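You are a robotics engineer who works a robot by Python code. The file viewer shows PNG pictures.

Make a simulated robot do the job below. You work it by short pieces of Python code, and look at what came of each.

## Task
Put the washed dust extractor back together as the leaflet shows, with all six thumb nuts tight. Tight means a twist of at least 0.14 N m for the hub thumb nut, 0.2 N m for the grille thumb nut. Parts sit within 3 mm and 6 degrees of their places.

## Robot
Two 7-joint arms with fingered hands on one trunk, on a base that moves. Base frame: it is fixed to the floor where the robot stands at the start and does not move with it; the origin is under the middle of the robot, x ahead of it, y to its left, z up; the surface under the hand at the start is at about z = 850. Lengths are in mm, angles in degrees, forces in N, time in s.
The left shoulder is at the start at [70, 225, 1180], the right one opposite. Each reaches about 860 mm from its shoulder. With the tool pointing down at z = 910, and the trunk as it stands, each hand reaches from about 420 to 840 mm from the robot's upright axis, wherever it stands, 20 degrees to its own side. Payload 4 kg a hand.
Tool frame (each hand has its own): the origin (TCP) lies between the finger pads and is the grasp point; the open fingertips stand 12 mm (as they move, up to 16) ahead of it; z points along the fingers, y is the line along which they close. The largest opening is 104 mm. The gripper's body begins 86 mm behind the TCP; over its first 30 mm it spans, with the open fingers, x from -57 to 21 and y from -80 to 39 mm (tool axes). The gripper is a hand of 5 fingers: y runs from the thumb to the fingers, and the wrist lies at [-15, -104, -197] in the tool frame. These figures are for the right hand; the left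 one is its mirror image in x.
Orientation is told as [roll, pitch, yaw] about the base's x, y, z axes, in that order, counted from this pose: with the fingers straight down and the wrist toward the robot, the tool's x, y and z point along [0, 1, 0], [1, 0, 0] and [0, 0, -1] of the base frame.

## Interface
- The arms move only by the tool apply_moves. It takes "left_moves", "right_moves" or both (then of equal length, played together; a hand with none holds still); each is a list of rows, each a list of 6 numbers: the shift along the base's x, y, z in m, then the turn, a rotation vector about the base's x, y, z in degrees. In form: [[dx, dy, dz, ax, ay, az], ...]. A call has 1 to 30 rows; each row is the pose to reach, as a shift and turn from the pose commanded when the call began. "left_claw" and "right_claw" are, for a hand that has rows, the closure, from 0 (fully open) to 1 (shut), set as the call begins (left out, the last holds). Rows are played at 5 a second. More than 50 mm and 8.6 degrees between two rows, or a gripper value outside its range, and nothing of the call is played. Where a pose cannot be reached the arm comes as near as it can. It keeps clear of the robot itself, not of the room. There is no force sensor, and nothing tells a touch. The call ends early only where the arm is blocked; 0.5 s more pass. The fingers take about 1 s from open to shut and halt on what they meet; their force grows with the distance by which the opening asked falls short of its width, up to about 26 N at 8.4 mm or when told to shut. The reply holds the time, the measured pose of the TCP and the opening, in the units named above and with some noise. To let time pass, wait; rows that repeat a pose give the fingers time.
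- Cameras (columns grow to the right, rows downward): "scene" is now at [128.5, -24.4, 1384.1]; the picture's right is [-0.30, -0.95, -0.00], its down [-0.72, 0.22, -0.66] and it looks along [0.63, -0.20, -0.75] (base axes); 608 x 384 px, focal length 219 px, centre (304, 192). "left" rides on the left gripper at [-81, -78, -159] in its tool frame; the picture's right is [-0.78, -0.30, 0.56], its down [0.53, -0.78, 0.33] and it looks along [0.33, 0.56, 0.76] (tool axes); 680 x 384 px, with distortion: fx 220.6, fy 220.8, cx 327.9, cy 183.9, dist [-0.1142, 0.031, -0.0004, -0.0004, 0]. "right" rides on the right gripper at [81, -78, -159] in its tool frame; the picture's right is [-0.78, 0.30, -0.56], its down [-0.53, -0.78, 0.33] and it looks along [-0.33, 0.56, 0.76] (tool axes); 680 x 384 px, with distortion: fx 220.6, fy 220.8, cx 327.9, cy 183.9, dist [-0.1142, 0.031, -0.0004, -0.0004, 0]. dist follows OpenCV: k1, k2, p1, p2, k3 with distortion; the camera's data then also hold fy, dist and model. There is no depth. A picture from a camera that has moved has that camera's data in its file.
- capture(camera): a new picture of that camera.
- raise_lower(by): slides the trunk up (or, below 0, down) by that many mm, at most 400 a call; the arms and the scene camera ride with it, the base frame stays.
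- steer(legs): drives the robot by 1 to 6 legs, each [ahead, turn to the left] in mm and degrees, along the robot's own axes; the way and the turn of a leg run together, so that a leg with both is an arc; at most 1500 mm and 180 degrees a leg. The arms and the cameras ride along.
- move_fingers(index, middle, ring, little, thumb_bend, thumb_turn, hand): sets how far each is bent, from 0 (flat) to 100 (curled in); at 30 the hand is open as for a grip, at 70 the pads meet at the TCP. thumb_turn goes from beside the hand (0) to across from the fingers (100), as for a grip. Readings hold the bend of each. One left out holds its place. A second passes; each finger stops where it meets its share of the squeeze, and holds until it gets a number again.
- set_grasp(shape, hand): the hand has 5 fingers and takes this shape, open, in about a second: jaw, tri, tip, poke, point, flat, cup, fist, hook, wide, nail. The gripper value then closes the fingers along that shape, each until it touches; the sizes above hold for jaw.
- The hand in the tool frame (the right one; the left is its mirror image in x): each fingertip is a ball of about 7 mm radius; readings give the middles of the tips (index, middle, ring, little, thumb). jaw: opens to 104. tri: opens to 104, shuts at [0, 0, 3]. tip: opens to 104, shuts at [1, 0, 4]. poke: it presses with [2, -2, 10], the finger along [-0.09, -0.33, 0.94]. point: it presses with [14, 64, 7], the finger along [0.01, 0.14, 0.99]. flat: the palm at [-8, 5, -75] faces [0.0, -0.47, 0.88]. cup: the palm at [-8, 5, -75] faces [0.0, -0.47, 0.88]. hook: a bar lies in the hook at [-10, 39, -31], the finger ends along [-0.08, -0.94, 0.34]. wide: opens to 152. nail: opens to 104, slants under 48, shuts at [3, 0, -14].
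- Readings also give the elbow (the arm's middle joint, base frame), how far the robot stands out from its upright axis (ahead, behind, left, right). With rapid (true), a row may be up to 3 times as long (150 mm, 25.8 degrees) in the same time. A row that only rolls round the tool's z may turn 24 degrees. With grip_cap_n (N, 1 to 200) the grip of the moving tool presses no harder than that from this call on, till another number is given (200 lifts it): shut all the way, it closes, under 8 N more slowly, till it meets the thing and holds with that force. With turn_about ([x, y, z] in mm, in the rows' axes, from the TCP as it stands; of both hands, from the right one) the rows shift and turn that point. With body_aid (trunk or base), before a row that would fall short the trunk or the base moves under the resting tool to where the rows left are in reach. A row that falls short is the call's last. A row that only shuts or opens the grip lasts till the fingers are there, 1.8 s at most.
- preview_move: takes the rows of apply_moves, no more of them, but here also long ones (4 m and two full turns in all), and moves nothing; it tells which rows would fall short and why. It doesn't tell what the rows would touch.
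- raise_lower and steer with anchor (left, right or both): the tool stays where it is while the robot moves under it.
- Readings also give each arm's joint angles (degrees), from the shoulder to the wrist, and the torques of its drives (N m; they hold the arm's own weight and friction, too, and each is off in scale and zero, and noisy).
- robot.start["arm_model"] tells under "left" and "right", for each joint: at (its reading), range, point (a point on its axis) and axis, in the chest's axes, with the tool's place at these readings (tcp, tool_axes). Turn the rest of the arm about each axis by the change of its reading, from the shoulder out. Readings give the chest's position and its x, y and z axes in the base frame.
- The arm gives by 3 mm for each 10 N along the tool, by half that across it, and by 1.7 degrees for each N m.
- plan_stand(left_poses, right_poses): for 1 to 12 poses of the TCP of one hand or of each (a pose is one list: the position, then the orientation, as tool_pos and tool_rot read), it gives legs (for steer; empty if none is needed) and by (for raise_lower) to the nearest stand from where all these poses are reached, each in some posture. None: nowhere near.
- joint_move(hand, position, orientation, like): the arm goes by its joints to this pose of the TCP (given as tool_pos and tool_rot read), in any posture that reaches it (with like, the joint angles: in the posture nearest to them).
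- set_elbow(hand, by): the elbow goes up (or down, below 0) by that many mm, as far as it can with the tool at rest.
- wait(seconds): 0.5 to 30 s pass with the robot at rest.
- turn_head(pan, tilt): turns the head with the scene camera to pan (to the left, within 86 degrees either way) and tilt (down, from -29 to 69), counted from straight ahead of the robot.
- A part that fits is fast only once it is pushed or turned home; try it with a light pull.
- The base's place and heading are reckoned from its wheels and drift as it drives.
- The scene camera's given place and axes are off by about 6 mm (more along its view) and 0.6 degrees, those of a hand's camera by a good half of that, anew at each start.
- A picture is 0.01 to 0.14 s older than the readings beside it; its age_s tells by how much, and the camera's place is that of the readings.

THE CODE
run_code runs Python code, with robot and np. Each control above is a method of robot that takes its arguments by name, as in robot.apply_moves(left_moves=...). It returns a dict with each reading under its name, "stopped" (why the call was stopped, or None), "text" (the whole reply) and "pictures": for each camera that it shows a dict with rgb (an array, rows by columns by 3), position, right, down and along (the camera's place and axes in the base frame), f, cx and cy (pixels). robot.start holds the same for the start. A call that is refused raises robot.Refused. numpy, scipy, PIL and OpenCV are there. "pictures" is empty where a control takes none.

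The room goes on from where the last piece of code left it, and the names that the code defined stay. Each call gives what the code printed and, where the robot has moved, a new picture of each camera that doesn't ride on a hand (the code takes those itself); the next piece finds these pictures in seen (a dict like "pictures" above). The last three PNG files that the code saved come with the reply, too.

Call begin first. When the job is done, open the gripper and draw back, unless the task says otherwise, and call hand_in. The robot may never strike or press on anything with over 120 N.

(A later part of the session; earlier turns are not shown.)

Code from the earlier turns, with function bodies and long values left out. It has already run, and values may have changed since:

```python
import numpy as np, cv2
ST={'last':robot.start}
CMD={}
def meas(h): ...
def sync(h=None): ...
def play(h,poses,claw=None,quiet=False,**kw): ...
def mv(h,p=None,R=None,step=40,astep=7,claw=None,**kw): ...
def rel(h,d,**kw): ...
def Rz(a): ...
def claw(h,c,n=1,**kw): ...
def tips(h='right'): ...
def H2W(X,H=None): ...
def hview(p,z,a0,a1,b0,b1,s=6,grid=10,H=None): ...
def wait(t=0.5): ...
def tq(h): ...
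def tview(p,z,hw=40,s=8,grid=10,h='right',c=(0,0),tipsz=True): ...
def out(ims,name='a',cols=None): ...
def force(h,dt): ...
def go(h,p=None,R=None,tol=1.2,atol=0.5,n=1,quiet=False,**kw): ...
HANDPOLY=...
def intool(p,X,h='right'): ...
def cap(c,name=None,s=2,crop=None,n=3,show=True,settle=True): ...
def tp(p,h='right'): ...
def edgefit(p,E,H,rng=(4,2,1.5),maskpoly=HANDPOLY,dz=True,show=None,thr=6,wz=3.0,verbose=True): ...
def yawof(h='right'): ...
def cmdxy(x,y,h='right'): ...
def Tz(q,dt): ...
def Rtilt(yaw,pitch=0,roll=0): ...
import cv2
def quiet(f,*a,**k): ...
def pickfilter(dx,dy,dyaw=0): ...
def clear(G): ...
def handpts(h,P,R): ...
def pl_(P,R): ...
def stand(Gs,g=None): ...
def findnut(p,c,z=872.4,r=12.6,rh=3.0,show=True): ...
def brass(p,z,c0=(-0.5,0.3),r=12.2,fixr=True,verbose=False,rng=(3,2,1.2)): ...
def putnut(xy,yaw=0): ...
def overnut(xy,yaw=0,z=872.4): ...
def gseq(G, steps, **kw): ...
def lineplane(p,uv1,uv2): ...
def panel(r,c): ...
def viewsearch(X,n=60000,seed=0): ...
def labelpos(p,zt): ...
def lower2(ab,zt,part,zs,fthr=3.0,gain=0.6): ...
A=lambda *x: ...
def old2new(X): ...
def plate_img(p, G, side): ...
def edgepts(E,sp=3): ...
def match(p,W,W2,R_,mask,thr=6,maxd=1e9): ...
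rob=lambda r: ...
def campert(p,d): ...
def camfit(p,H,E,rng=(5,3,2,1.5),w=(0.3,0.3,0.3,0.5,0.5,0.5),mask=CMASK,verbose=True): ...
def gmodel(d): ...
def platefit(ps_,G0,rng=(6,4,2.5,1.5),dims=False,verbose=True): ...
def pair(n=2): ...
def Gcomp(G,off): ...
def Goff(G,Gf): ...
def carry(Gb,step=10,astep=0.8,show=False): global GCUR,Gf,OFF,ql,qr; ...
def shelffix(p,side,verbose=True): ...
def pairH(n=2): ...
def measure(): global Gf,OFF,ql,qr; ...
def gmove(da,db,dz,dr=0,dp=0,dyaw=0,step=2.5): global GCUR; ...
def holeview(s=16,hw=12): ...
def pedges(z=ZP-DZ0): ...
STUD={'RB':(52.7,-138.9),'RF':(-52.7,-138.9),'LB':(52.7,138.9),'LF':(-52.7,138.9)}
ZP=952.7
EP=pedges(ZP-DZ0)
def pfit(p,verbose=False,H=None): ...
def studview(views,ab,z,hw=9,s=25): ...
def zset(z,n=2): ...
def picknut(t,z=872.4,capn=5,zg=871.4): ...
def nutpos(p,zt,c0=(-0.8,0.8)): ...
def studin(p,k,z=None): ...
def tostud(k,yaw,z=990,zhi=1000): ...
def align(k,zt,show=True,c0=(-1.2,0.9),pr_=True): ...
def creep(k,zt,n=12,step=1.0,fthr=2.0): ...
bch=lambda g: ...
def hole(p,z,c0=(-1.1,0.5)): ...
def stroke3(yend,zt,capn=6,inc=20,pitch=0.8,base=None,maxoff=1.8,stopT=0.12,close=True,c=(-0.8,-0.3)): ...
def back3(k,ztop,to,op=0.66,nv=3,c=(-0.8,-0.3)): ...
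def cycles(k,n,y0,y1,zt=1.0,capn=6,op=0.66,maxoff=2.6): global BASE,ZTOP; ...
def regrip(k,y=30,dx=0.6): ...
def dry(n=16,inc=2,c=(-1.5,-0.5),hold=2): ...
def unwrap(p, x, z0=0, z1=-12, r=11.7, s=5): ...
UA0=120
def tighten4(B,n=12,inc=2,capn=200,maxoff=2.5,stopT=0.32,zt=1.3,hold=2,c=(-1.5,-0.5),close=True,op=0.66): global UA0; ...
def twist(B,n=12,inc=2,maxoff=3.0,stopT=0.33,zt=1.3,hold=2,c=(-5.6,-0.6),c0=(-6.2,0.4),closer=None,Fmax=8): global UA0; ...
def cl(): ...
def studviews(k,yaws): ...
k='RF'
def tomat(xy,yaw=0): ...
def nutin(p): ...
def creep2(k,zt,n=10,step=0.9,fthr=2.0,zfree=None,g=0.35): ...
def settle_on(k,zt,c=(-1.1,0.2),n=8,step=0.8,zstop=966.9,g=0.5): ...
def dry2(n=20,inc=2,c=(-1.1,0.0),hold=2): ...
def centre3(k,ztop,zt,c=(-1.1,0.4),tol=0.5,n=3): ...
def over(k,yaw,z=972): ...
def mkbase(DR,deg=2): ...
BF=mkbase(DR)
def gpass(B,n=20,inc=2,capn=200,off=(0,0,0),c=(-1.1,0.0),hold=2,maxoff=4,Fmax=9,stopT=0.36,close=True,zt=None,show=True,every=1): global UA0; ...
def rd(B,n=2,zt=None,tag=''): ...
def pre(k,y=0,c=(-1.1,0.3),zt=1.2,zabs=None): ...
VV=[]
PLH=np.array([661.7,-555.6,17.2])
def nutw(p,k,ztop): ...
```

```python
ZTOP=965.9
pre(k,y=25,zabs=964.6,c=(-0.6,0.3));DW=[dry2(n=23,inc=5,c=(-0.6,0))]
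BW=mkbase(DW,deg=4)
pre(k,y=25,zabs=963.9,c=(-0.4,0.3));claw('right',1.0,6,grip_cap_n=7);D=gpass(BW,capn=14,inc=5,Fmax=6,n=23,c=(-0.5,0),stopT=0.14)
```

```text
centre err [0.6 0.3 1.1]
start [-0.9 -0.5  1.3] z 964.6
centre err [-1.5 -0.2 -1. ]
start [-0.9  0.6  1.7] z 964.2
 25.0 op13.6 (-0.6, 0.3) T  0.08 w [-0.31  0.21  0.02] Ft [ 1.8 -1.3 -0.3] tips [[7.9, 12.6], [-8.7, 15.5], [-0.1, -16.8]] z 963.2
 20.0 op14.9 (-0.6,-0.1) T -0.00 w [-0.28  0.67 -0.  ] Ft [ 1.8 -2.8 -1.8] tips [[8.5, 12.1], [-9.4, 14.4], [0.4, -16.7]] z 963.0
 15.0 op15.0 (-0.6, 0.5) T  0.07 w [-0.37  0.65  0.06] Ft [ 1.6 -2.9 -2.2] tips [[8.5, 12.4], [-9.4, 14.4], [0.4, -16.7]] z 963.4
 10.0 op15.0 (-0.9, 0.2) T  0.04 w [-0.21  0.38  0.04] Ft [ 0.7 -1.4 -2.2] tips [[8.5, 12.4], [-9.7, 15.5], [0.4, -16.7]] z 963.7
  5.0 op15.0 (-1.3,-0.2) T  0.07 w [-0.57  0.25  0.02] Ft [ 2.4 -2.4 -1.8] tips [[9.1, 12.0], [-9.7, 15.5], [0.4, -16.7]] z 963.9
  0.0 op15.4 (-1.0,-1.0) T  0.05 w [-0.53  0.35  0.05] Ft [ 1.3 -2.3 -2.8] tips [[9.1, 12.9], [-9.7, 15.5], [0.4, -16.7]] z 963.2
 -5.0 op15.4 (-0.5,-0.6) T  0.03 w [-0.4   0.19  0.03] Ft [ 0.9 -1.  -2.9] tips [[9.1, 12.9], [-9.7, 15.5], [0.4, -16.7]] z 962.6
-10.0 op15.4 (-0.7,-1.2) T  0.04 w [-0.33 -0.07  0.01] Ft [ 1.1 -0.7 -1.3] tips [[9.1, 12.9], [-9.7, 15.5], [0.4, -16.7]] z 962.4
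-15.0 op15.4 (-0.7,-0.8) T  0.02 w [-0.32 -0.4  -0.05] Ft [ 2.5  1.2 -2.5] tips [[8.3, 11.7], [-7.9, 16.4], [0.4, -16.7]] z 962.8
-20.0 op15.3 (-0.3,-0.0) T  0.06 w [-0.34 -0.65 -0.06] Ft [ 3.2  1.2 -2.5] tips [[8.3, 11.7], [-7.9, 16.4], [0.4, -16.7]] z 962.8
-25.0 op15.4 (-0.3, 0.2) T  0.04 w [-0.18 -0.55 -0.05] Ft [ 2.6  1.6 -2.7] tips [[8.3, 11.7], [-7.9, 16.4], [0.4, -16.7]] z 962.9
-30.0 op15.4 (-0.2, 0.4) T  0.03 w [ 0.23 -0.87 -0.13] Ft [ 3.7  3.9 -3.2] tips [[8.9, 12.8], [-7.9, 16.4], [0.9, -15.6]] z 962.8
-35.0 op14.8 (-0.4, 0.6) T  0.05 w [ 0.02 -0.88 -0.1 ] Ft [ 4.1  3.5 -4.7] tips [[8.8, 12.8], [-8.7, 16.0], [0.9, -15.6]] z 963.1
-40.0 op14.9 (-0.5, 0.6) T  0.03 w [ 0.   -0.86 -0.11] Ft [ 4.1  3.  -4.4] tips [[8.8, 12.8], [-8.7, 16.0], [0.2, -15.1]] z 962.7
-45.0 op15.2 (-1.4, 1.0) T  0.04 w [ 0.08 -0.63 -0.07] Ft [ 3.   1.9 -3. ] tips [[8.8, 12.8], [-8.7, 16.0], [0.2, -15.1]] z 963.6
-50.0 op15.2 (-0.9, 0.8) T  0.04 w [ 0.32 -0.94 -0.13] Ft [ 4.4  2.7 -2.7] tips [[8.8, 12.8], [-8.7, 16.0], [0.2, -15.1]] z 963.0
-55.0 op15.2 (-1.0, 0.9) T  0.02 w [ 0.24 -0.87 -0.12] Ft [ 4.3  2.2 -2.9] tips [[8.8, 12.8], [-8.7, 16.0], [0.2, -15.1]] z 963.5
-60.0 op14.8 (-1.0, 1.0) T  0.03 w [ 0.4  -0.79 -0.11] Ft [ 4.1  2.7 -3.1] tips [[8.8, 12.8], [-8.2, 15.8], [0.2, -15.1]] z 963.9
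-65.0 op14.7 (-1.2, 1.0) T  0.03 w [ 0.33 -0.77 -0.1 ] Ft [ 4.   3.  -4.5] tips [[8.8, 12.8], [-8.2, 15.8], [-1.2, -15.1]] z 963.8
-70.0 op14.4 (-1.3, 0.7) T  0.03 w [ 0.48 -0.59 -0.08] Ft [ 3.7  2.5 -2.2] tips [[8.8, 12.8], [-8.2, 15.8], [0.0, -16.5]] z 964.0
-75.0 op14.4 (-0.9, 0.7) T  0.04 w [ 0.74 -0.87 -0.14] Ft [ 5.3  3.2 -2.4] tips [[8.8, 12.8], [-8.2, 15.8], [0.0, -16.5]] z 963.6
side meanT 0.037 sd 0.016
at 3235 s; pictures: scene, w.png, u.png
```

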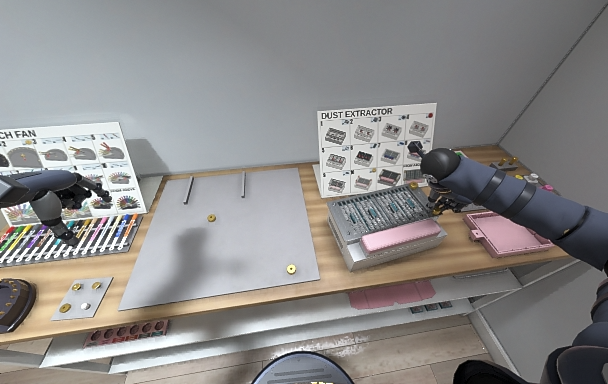

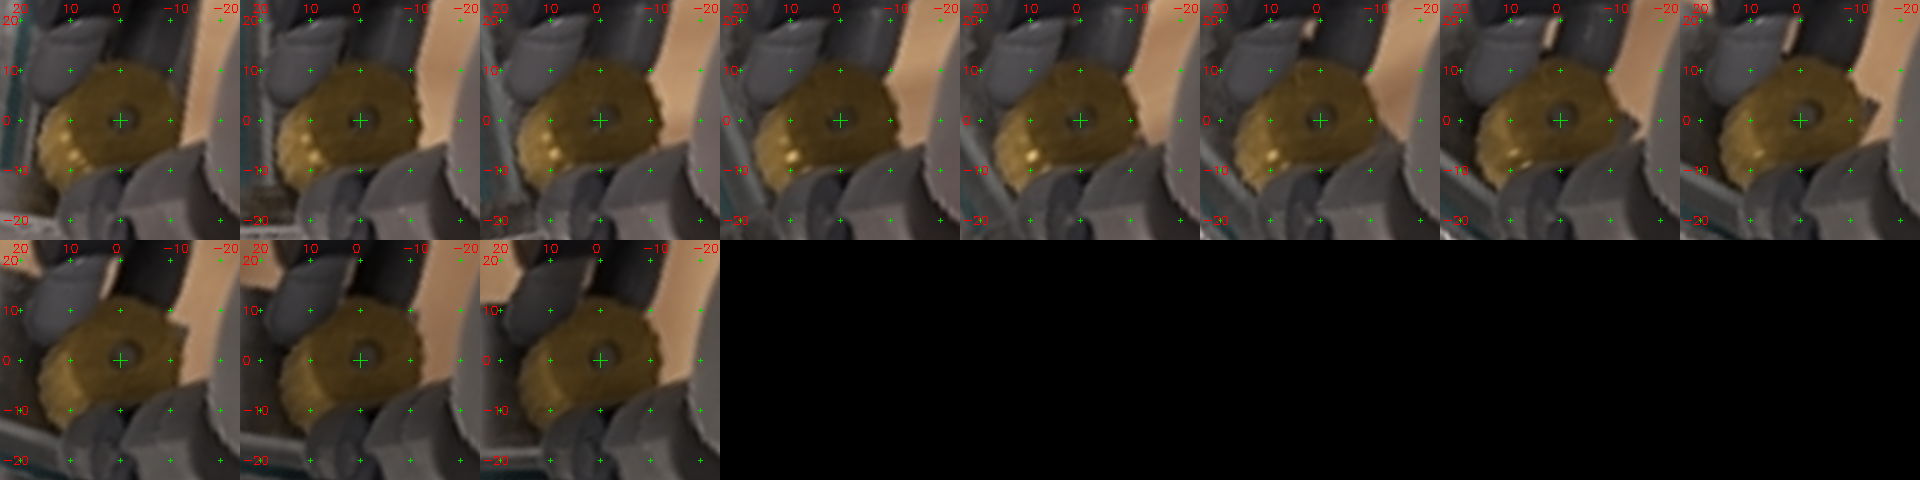

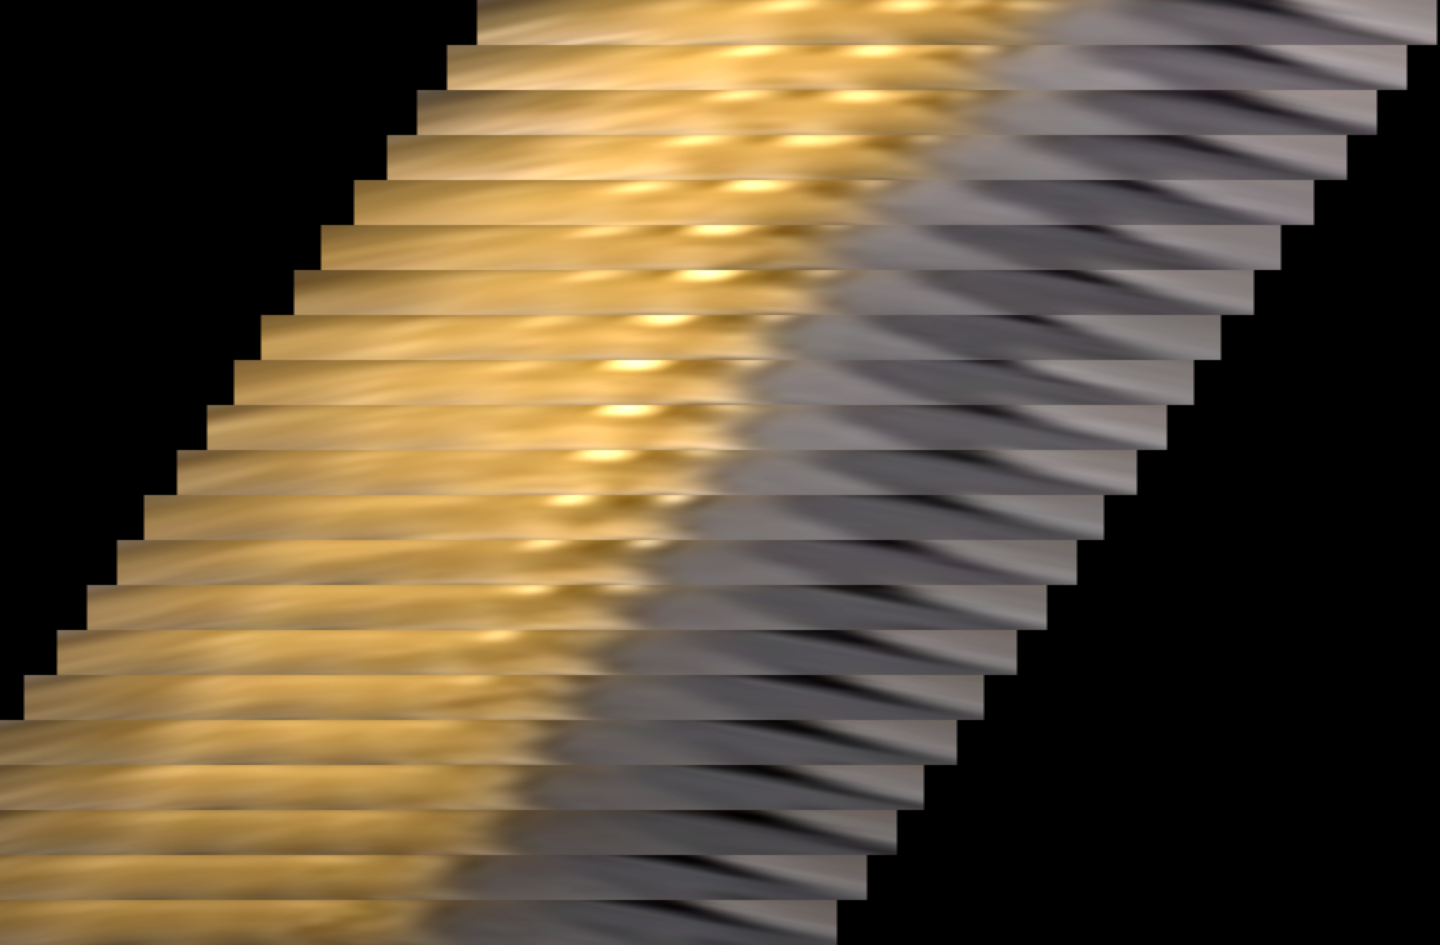

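```python
def gpass(B,n=20,inc=2,capn=200,c=(-0.6,0.0),hold=2,maxoff=4,Fmax=6.5,stopT=0.36,close=True,show=True,every=1,g=0.15,gz=0.08,F0=(1,0,-0.5),nT=3,quietp=False):
    global UA0
    if close: claw('right',1.0,8,grip_cap_n=capn)
    D=[];ims=[];un=[];UA0=yawof()+135-60-10-(n*inc>60)*20;xl=(-0.8,0.3);why=None;rl=np.zeros(3)
    for i in range(n+1):
        if i:
            P,R=CMD['right'];C=np.r_[cmdxy(*c),P[2]];Q=Rz(-inc);play('right',[(C+Q@(P-C)+rl,Q@R)],quiet=True)
        ts=[tq('right')]
        for _ in range(hold-1): quiet(wait,0.5);ts.append(tq('right'))
        y=yawof();dt=np.mean(ts,0)-B(y);q=np.array(ST['last']['right_joint angles']);W=Tz(q,dt)
        p=cap('right',settle=False,n=3);xh=hole(p,ZTOP,xl);xl=intool(p,xh)[:2];tp_=ST['last']['right_fingertips']
        R=CMD['right'][1];Ft=(R.T@W[:3])*[1,1,-1]
        rl=R@(np.clip((Ft-F0)*[g,g,gz],-0.6,0.6)*[1,1,-1]) if i else np.zeros(3)
        D.append(dict(y=y,dt=dt,q=q,W=W,Ft=Ft,xl=xl,tips=np.array(tp_)[[0,1,4]],op=ST['last']['right_opening'],p=p,xh=xh))
        if (i%every==0 and not quietp) or W[-1]>0.1: print('%5.1f op%.1f (%4.1f,%4.1f) T %5.2f'%(y,D[-1]['op'],xl[0],xl[1],W[-1]),'Ft',np.round(Ft,1),'tips',[tp_[k][:2] for k in (0,1,4)],'z',round(tp(p)[2],1))
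        ims.append(tview(p,ZTOP,hw=24,s=5,tipsz=False));un.append(unwrap(p,xh))
        if np.hypot(*(xl-D[0]['xl']))>maxoff: why='drift';break
        if np.hypot(*W[:2])>Fmax: why='side';break
        if len(D)>=nT and np.mean([d['W'][-1] for d in D[-nT:]])>stopT: why='torque';break
    print(why,'end',round(yawof()),'meanT %.3f sd %.3f'%(np.mean([d['W'][-1] for d in D[1:]] or [0]),np.std([d['W'][-1] for d in D[1:]] or [0])),'maxF %.1f'%max(np.hypot(*d['Ft'][:2]) for d in D))
    if show:
        out(ims[::-max(1,len(ims)//8)][:8][::-1],'w',cols=8)
        U=np.vstack(un).astype(float);U=np.clip(U*255/np.percentile(U,99.5),0,255).astype(np.uint8);out(cv2.resize(U,None,fx=2,fy=0.8),'u')
    D[-1]['why']=why
    return D
def opn():
    claw('right',0.66,3);rel('right',[0,0,1.0],quiet=True)
opn();ZTOP=965.8
for j in range(3):
    pre(k,y=25,zabs=963.9,c=(-0.4,0.3));claw('right',1.0,6,grip_cap_n=7);D=gpass(BW,capn=14,inc=5,n=23,stopT=0.11,nT=2,every=4)
    if D[-1]['why']: break
    opn()
```

```text
centre err [ 1.   0.6 -0.1]
start [-0.8  0.5  1.3] z 964.5
 25.0 op14.3 (-1.0, 0.2) T  0.07 Ft [ 2.3 -0.6  0.3] tips [[8.3, 13.0], [-8.9, 16.7], [-0.1, -16.4]] z 963.8
 15.0 op14.6 (-1.6,-0.5) T  0.11 Ft [ 2.9 -1.2 -0.6] tips [[9.2, 11.8], [-9.3, 16.1], [-0.8, -16.2]] z 963.5
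 10.0 op14.6 (-1.8,-0.3) T  0.12 Ft [ 2.7  0.6 -2.2] tips [[9.2, 11.8], [-9.3, 16.1], [-0.8, -16.2]] z 964.5
torque end 10 meanT 0.100 sd 0.025 maxF 3.1
at 3256 s; pictures: scene, w.png, u.png
```

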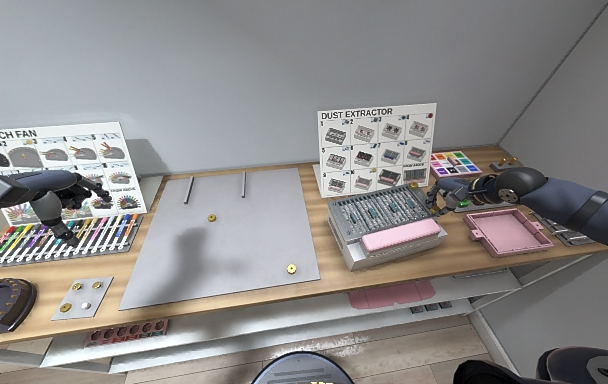

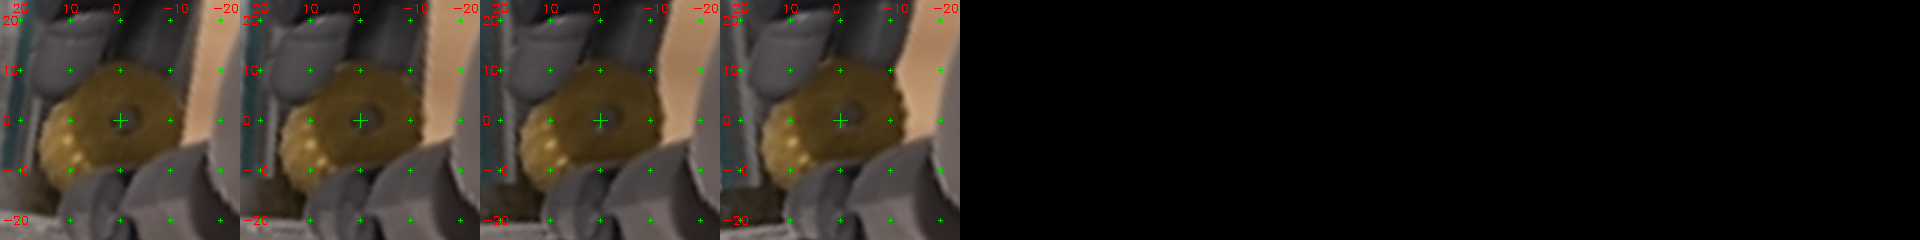

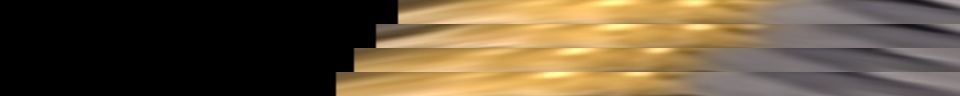

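```python
D=gpass(BW,inc=2.5,n=20,stopT=0.34,close=False,maxoff=3);DL=[D]
```

```text
10.0 op14.6 (-2.0, 0.2) T  0.09 Ft [ 2.8  0.5 -2.2] tips [[9.2, 11.8], [-9.3, 16.1], [-0.8, -16.2]] z 964.5
  7.5 op14.0 (-1.1, 0.2) T  0.09 Ft [ 2.5  1.3 -1.3] tips [[9.0, 13.2], [-8.3, 16.5], [0.0, -16.6]] z 963.8
  5.0 op14.0 (-1.4, 0.2) T  0.11 Ft [ 2.6  1.3 -0.4] tips [[7.2, 13.9], [-8.3, 16.5], [0.0, -16.6]] z 964.2
  2.5 op14.0 (-1.5,-0.8) T  0.12 Ft [ 1.6  1.  -0.2] tips [[8.3, 12.4], [-8.3, 16.5], [0.0, -16.6]] z 963.5
  0.0 op13.9 (-1.8,-0.2) T  0.08 Ft [ 0.9  0.9 -0.2] tips [[8.3, 12.4], [-8.3, 16.5], [0.0, -16.6]] z 963.9
 -2.5 op13.9 (-2.0,-0.2) T  0.13 Ft [ 2.3  0.9 -0.5] tips [[8.3, 12.4], [-8.3, 16.5], [0.0, -16.6]] z 964.0
 -5.0 op13.9 (-1.9,-0.2) T  0.11 Ft [ 1.2  1.  -0.4] tips [[8.3, 12.4], [-8.3, 16.5], [0.0, -16.6]] z 963.7
 -7.5 op14.0 (-1.8,-0.3) T  0.09 Ft [ 2.2  0.5 -0.5] tips [[8.3, 12.4], [-8.3, 16.5], [0.0, -16.6]] z 963.7
-10.0 op13.6 (-2.3,-0.1) T  0.10 Ft [ 1.4  0.6 -0.4] tips [[8.3, 12.4], [-8.3, 16.5], [-0.1, -14.6]] z 964.2
-12.5 op12.9 (-2.2, 0.0) T  0.13 Ft [ 1.   0.9 -0.8] tips [[8.3, 12.4], [-8.3, 16.5], [0.6, -15.1]] z 964.0
-15.0 op13.1 (-2.4,-0.2) T  0.15 Ft [ 2.4 -1.2  0.4] tips [[8.7, 11.5], [-8.3, 16.5], [0.5, -14.6]] z 963.8
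-17.5 op13.1 (-2.2,-0.4) T  0.15 Ft [ 3.   0.7 -0.8] tips [[8.7, 11.5], [-7.9, 16.9], [-1.2, -15.4]] z 963.2
-20.0 op13.1 (-2.8, 0.1) T  0.16 Ft [ 2.4 -2.2  0.2] tips [[8.7, 11.5], [-7.9, 16.9], [-1.2, -15.1]] z 963.7
-22.5 op13.0 (-2.6, 0.7) T  0.11 Ft [ 2.1 -0.7 -0.6] tips [[8.7, 11.5], [-7.9, 16.9], [0.6, -14.5]] z 964.2
-25.0 op13.1 (-2.4, 1.1) T  0.15 Ft [ 1.  -0.5 -0.1] tips [[8.7, 11.5], [-7.9, 16.9], [0.6, -14.5]] z 963.7
-27.5 op13.2 (-3.1, 1.2) T  0.13 Ft [ 0.8  0.4 -0.5] tips [[8.7, 11.5], [-7.9, 16.9], [0.6, -14.5]] z 964.1
-30.0 op13.5 (-2.8, 1.8) T  0.15 Ft [ 1.4  2.  -0.2] tips [[8.7, 11.5], [-7.9, 16.9], [0.6, -14.5]] z 963.9
-32.5 op13.4 (-2.8, 1.3) T  0.18 Ft [ 2.2 -0.5 -0. ] tips [[8.7, 11.5], [-7.9, 16.9], [0.6, -14.5]] z 963.7
-35.0 op13.2 (-3.3, 1.8) T  0.16 Ft [ 2.1  1.5 -0.3] tips [[9.7, 12.4], [-9.4, 18.2], [0.6, -14.5]] z 964.5
-37.5 op13.2 (-3.5, 2.1) T  0.17 Ft [0.9 0.3 0.3] tips [[9.7, 12.4], [-9.2, 17.0], [0.6, -14.5]] z 964.8
-40.0 op12.7 (-3.1, 1.7) T  0.19 Ft [1.3 1.8 0.3] tips [[7.5, 12.4], [-7.9, 17.9], [0.6, -14.5]] z 964.1
None end -40 meanT 0.132 sd 0.031 maxF 3.2
at 3277 s; pictures: scene, w.png, u.png
```

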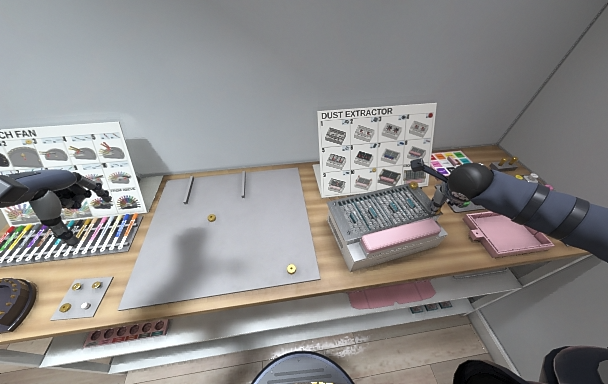

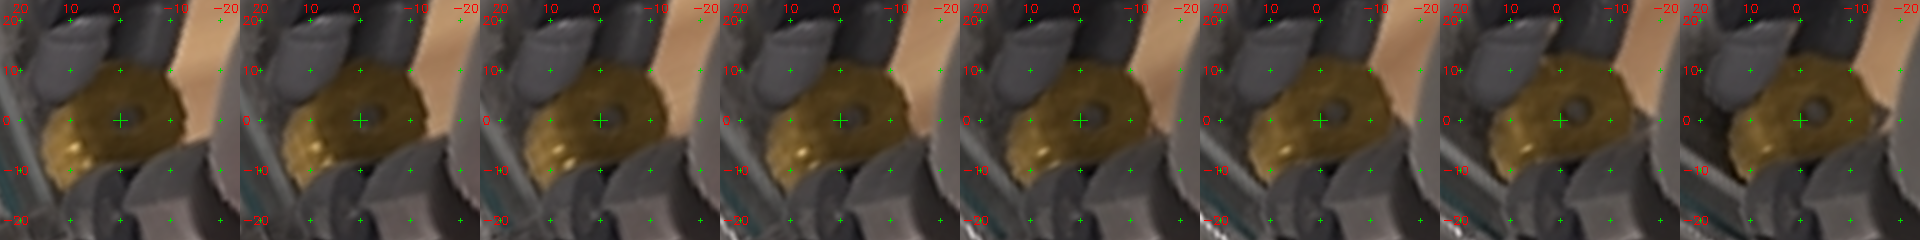

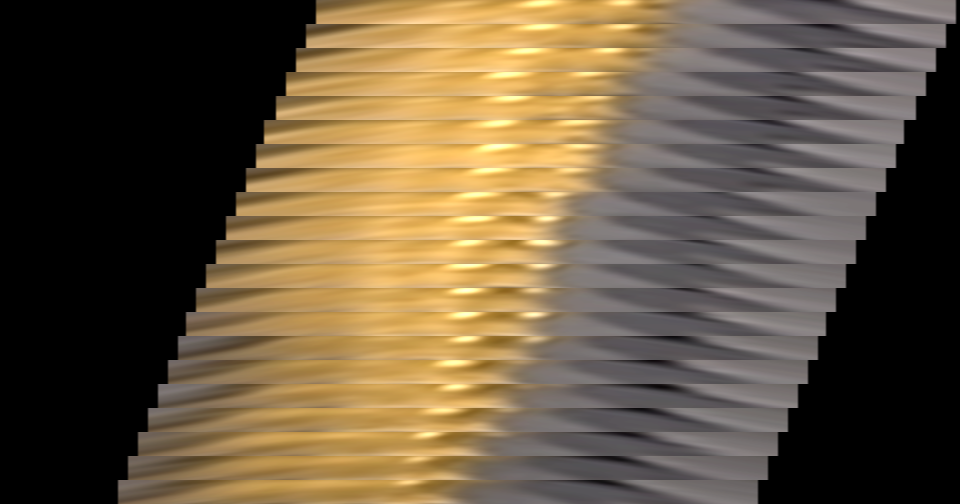

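```python
opn();ZTOP=965.7
pre(k,y=10,zabs=963.6,c=(-0.2,0.3));claw('right',1.0,6,grip_cap_n=7);claw('right',1.0,3,grip_cap_n=13)
D=gpass(BW,capn=18,inc=2.5,n=20,stopT=0.34,maxoff=3.5,c=(-1,0.3));DL.append(D)
```

```text
centre err [-0.3 -0.8 -0.2]
start [0.3 0.6 2.8] z 962.9
 10.0 op13.7 (-0.7, 0.9) T  0.07 Ft [ 2.5 -0.5 -1.3] tips [[8.8, 12.4], [-9.9, 15.6], [-0.2, -15.7]] z 963.7
  7.5 op14.1 (-1.4, 1.2) T  0.10 Ft [ 3.2  0.2 -0.8] tips [[8.9, 10.9], [-9.9, 15.6], [-1.6, -15.9]] z 964.6
  5.0 op12.7 (-0.4, 1.1) T  0.13 Ft [ 2.9  0.9 -2.1] tips [[8.5, 11.4], [-7.2, 15.5], [-1.2, -16.3]] z 964.3
  2.5 op12.8 (-0.6, 1.0) T  0.10 Ft [ 3.3  0.8 -1.2] tips [[8.5, 11.4], [-7.6, 16.6], [-1.9, -16.7]] z 964.4
  0.0 op12.8 ( 0.1, 0.6) T  0.15 Ft [ 3.1  0.2 -0.7] tips [[8.5, 11.4], [-8.3, 16.0], [-1.9, -15.1]] z 963.4
 -2.5 op12.8 (-1.2, 0.9) T  0.22 Ft [ 1.   0.3 -0.1] tips [[9.4, 10.9], [-8.3, 16.0], [-1.9, -15.1]] z 964.1
 -5.0 op12.9 (-0.8, 0.8) T  0.22 Ft [ 0.4 -2.1 -1.9] tips [[9.4, 10.9], [-9.9, 14.7], [-1.9, -15.1]] z 964.0
 -7.5 op12.5 (-0.1, 1.4) T  0.22 Ft [ 0.3 -0.6 -2.4] tips [[9.4, 10.9], [-9.9, 14.7], [-1.9, -15.1]] z 964.1
-10.0 op12.9 (-0.4, 1.5) T  0.24 Ft [ 0.2 -0.3 -2.7] tips [[9.4, 10.9], [-9.9, 14.7], [-0.1, -15.8]] z 964.9
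-12.5 op12.9 (-0.1, 1.9) T  0.21 Ft [ 0.2  0.3 -0.4] tips [[9.4, 10.9], [-9.9, 14.7], [-0.1, -15.8]] z 965.0
-15.0 op12.8 ( 0.1, 1.7) T  0.23 Ft [-0.   0.6 -0.3] tips [[9.4, 10.9], [-9.9, 14.7], [-0.1, -15.8]] z 964.4
-17.5 op12.9 (-0.7, 0.4) T  0.26 Ft [ 2.4 -0.1 -0.2] tips [[9.4, 10.9], [-9.9, 14.7], [-0.1, -15.8]] z 964.4
-20.0 op12.6 (-1.4, 0.5) T  0.22 Ft [ 2.1  0.1 -0.5] tips [[9.4, 10.9], [-9.9, 14.7], [-1.9, -16.7]] z 964.4
-22.5 op12.7 (-1.3, 0.3) T  0.23 Ft [ 2.2 -0.6 -0.5] tips [[9.4, 10.9], [-9.9, 14.7], [-2.0, -16.2]] z 964.1
-25.0 op12.7 (-1.1, 1.2) T  0.27 Ft [ 2.2  1.4 -0.4] tips [[9.4, 10.9], [-10.0, 15.6], [-2.0, -16.2]] z 964.4
-27.5 op13.0 (-2.2, 1.8) T  0.18 Ft [ 3.4  2.2 -0.2] tips [[8.1, 8.5], [-10.7, 15.0], [7.1, -11.9]] z 963.6
-30.0 op13.4 (-3.3, 1.7) T  0.14 Ft [ 6.4  3.6 -2.1] tips [[8.1, 8.5], [-11.4, 15.8], [3.6, -11.6]] z 963.7
side end -30 meanT 0.196 sd 0.053 maxF 7.3
at 3310 s; pictures: scene, w.png, u.png
```

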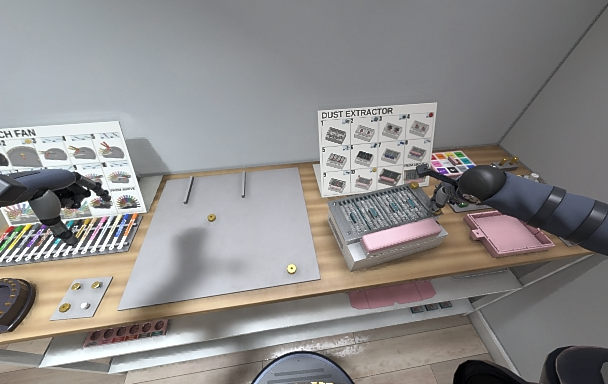

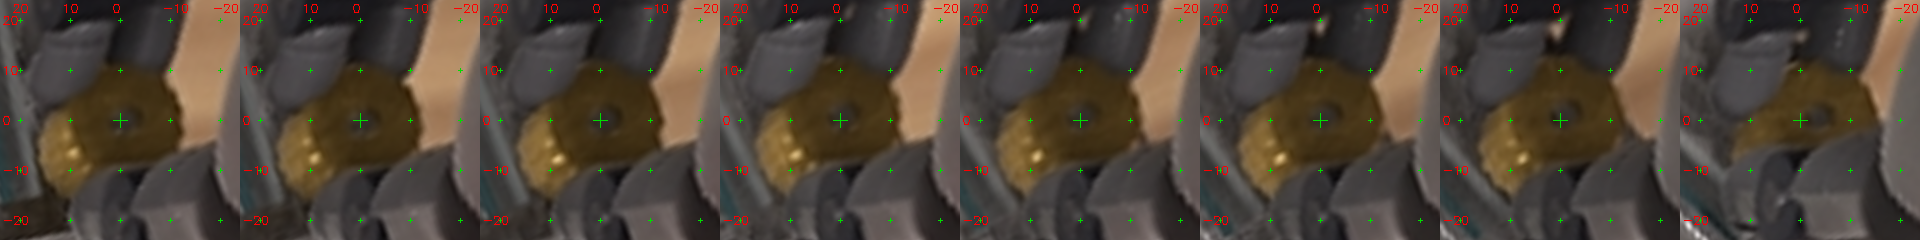

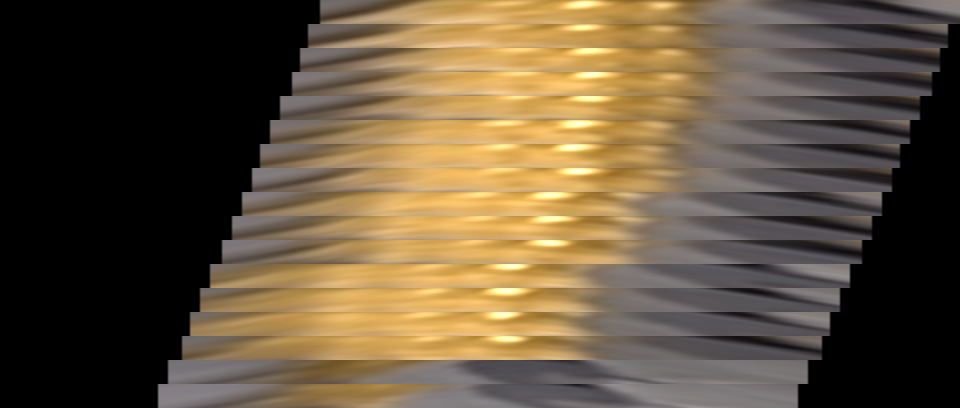

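```python
opn()
def firm(B,y=10,capn=18,n=14,inc=2.5,stopT=0.31,zabs=963.3,cx=0.0,**kw):
    pre(k,y=y,zabs=zabs,c=(cx,0.3));claw('right',1.0,6,grip_cap_n=7);claw('right',1.0,3,grip_cap_n=13)
    D=gpass(B,capn=capn,inc=inc,n=n,stopT=stopT,maxoff=2.6,Fmax=5.5,c=(-0.8,0.3),F0=(1,0,0.3),**kw);opn();DL.append(D)
    T=np.array([d['W'][-1] for d in D]);print('best mean of 3: %.3f'%max(np.convolve(T,np.ones(3)/3,'valid')) if len(T)>2 else 'short')
    return D
D=firm(BW,capn=19)
```

```text
centre err [-0.  -1.2  0.6]
start [0.1 0.8 1.6] z 964.1
 10.0 op11.8 ( 0.4, 0.7) T  0.01 Ft [-0.2  0.3  0.4] tips [[9.5, 9.9], [-7.6, 14.0], [0.2, -14.2]] z 963.3
  7.5 op10.8 (-1.2, 0.9) T  0.03 Ft [ 3.4 -0.6  0.3] tips [[8.7, 8.1], [-11.2, 13.2], [-0.1, -11.7]] z 962.3
  5.0 op10.3 (-2.2, 1.4) T  0.14 Ft [ 4.  -0.1 -0.1] tips [[7.3, 8.7], [-11.2, 13.2], [-0.1, -11.7]] z 963.5
drift end 5 meanT 0.084 sd 0.055 maxF 4.0
best mean of 3: 0.058
at 3331 s; pictures: scene, w.png, u.png
```

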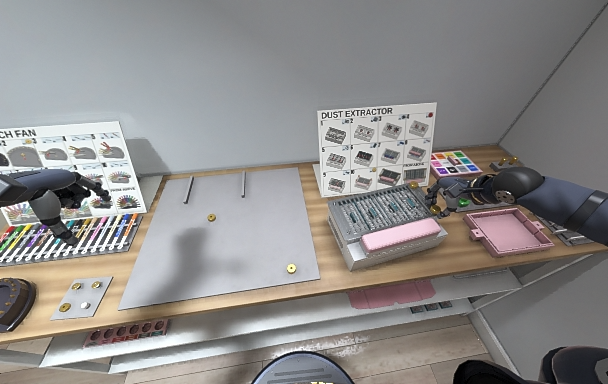

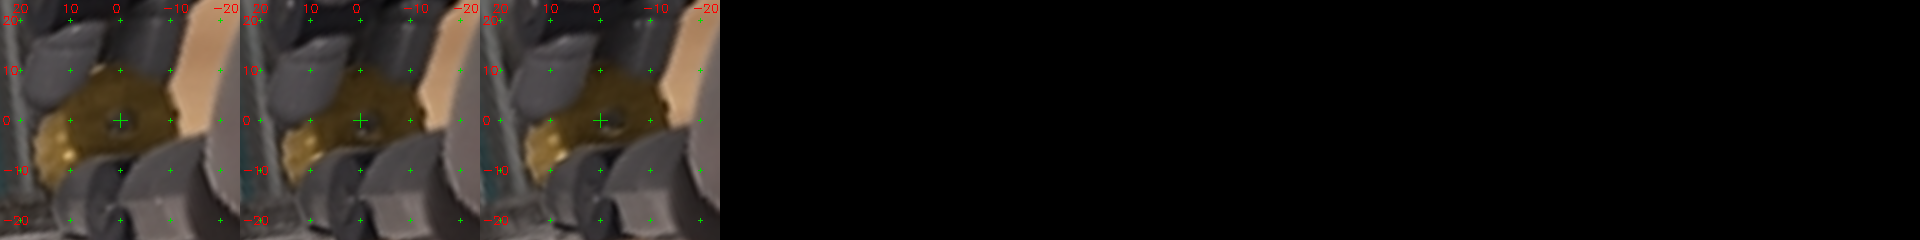

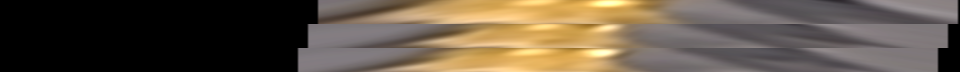

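```python
def touch(zmin=961.6,fthr=1.6,step=0.45):
    quiet(wait,0.5);t0=tq('right');quiet(wait,0.5);t0=(t0+tq('right'))/2;s=''
    for i in range(8):
        rel('right',[0,0,-step],quiet=True);t=tq('right');quiet(wait,0.5);F=force('right',(t+tq('right'))/2-t0);z=meas('right')[0][2];s+=' %.1f:%.1f'%(z,F[2])
        if F[2]>fthr or z<zmin: break
    print('touch',s)
def firm(B,y=10,capn=18,n=14,inc=2.5,stopT=0.31,zabs=964.2,cx=0.0,F0=(1,0,0.3),**kw):
    pre(k,y=y,zabs=zabs,c=(cx,0.3));touch();claw('right',1.0,6,grip_cap_n=7);claw('right',1.0,3,grip_cap_n=min(13,capn))
    D=gpass(B,capn=capn,inc=inc,n=n,stopT=stopT,maxoff=2.6,Fmax=5.5,c=(-0.8,0.3),F0=F0,**kw);opn();DL.append(D)
    T=np.array([d['W'][-1] for d in D]);print('best mean of 3: %.3f'%max(np.convolve(T,np.ones(3)/3,'valid')) if len(T)>2 else 'short')
    return D
D=firm(BW,capn=18,n=16)
```

```text
centre err [-0.   0.5 -1. ]
start [-0.4  0.8  1.5] z 964.2
touch  964.1:0.1 964.1:0.1 962.9:0.7 962.9:-0.2 963.5:1.1 963.5:1.6 963.5:2.0
 10.0 op0.0 (-2.2, 1.9) T  0.08 Ft [4.5 9.5 2.7] tips [[12.1, 5.7], [-7.8, 5.8], [7.0, 3.6]] z 962.8
side end 10 meanT 0.000 sd 0.000 maxF 10.5
short
at 3353 s; pictures: scene, w.png, u.png
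```

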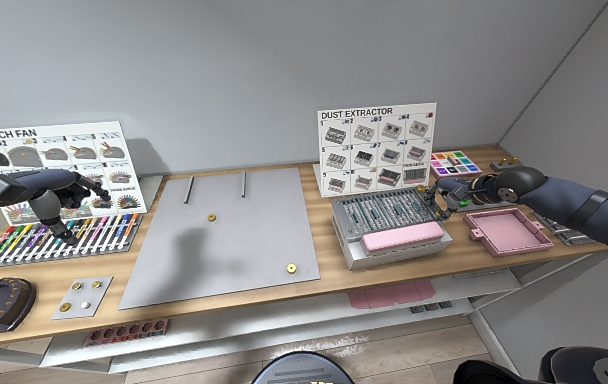

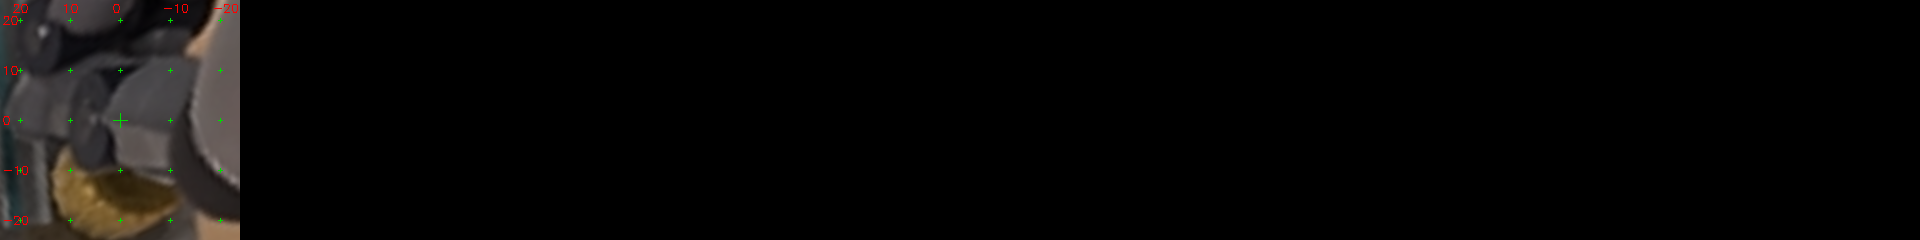

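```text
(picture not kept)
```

```python
tips();sync('right');mv('right',CMD['right'][0]+[0,0,30],Rtilt(10),step=6,quiet=True)
W=H2W((-20,-170,0),PLH);go('right',[W[0],W[1],1040],Rtilt(0),step=20,astep=6,quiet=True);wait(0.5)
p=cap('right');out([hview(p,ZP,-150,100,-200,20,s=3.5,grid=10,H=PLH)],'b');out([p['rgb']],'a')
```

```text
tri open 39.3 bend [57.0, 56.0, 95.0, 96.0, 53.0, 100.0] tips [[9.6, 24.5, 4.0], [-9.4, 25.1, 3.8], [-25.4, -6.5, -54.3], [-35.4, -8.2, -61.0], [0.6, -31.2, 3.2]]
at 3357 s; pictures: scene, b.png, a.png
```

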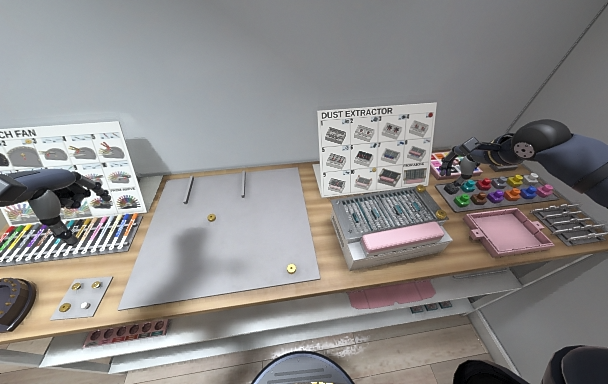

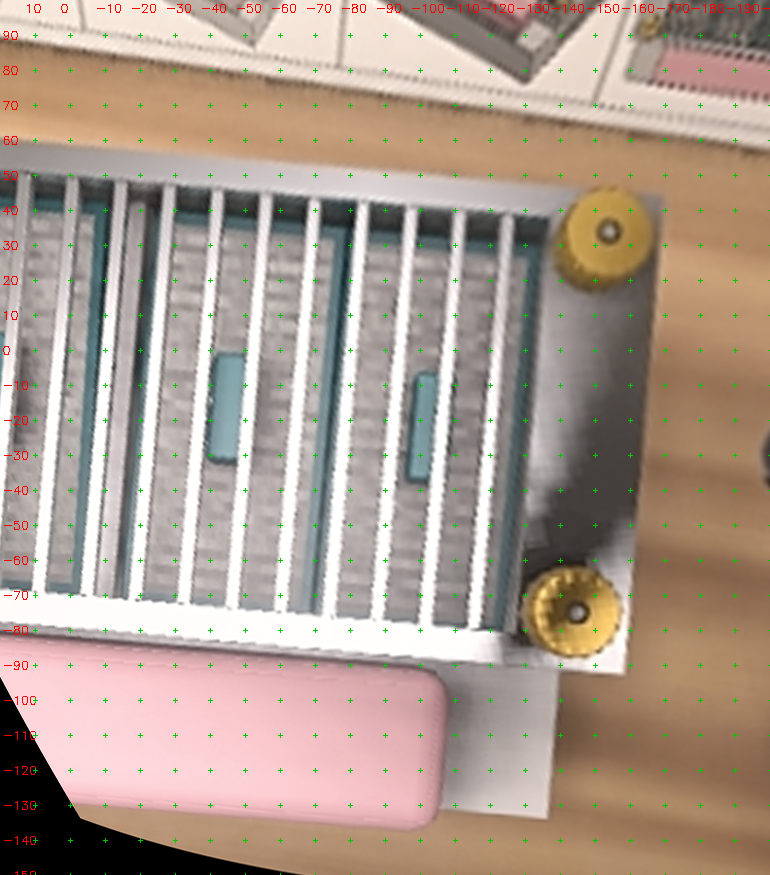

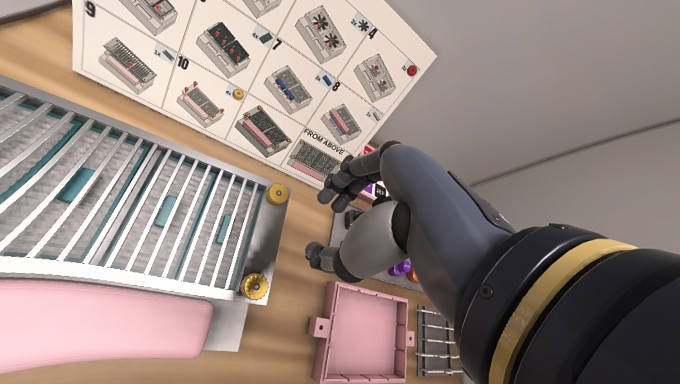

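```python
G=np.r_[H2W((-10.5,-8.5,0),PLH)[:2],PLH[2]-4.7]
Hf=edgefit(p,EP,G,rng=(6,4,2,1.5),maskpoly=HANDPOLY,verbose=True,wz=6.0)
Hf=edgefit(p,EP,Hf,rng=(3,2,1.5),maskpoly=HANDPOLY,verbose=True,wz=6.0)
PLH=Hf[:3].copy()
VV=[]
for yaw,ab,z in [(20,(0,-120),1090),(-20,(0,-100),1090)]:
    W=H2W((*ab,0),PLH);go('right',[W[0],W[1],z],Rtilt(yaw),step=20,astep=6,quiet=True);wait(0.5)
    p=cap('right');Hf=edgefit(p,EP,PLH,rng=(4,2,1.5),maskpoly=HANDPOLY,verbose=True,wz=6.0);p['Hf']=Hf;VV.append(p)
out([hview(p,961,-150,80,-170,170,s=3,grid=10,H=p['Hf']) for p in VV],'b',cols=1)
```

```text
fit [653.72, -566.64, 12.35, 1.39] n 183 inl 170 med 0.12
fit [653.72, -566.64, 12.35, 1.39] n 183 inl 170 med 0.12
fit [654.55, -566.27, 12.27, 1.23] n 259 inl 223 med 0.21
fit [655.68, -566.6, 12.47, 1.4] n 146 inl 134 med 0.12
at 3365 s; pictures: scene, b.png
```

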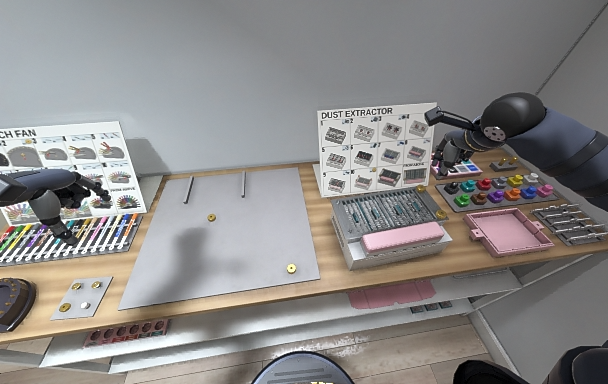

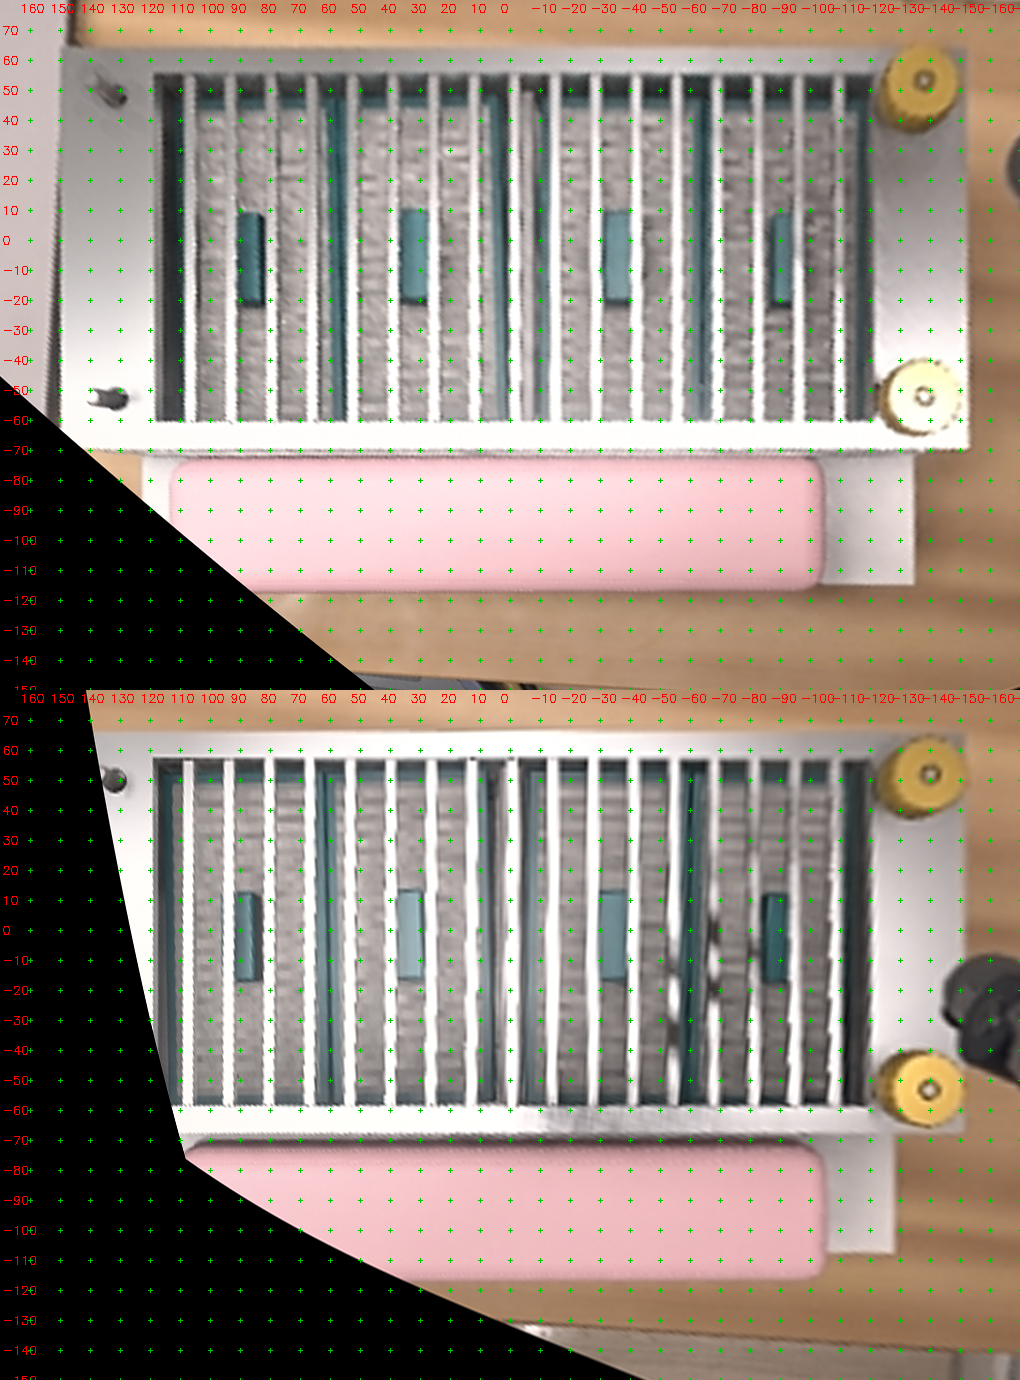

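```python
PLH=np.array([654.0,-566.5,12.35]);ZTOP=965.7
W=H2W((*STUD[k],0),PLH);mv('right',[W[0],W[1],1000],Rtilt(20),step=20,astep=6,quiet=True)
p=over(k,20)
pre(k,y=10,zabs=963.4,c=(-0.2,0.3));ims=[]
for cl in [0.82,0.84,0.86,0.87,0.88]:
    claw('right',cl,5,grip_cap_n=24);p,Ft,W_,xl=rd(BW,tag='claw %.2f'%cl);ims.append(tview(p,ZTOP,24,5,tipsz=False))
    if np.hypot(*Ft[:2])>5: break
out(ims,'w',cols=8)
```

```text
[  1.   -0.3 -18.3]
centre err [ 1.7 -1.   0.8]
centre err [1.  0.2 1.1]
start [-1.5  0.2  2.4] z 963.3
claw 0.82 op19.6 [-0.1  0.7  1.7] T  0.07 Ft [ 0.6 -0.3  0.7] [[9.0, 16.6, 3.1], [-8.7, 15.9, 3.6], [-0.6, -17.4, 2.7]] cmdz 964.7
claw 0.84 op19.8 [-0.1  0.5  1.7] T  0.08 Ft [1.1 0.1 0.9] [[8.0, 15.2, 3.1], [-8.7, 15.9, 3.6], [-0.6, -17.4, 2.7]] cmdz 964.7
claw 0.86 op18.1 [-0.1  1.3  1.6] T  0.01 Ft [1.  0.4 0.8] [[8.0, 15.2, 3.1], [-8.7, 15.9, 3.6], [-0.6, -17.4, 2.7]] cmdz 964.7
claw 0.87 op17.8 [-0.1  0.7  1.7] T  0.00 Ft [ 1.2  0.3 -0. ] [[7.4, 14.4, 2.9], [-8.6, 15.9, 4.6], [0.2, -16.0, 2.6]] cmdz 964.7
claw 0.88 op17.2 [-0.2  0.4  1.6] T -0.00 Ft [1.6 0.2 0.8] [[7.4, 14.4, 2.9], [-9.2, 16.1, 4.0], [0.2, -16.0, 2.6]] cmdz 964.7
at 3394 s; pictures: scene, w.png
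```

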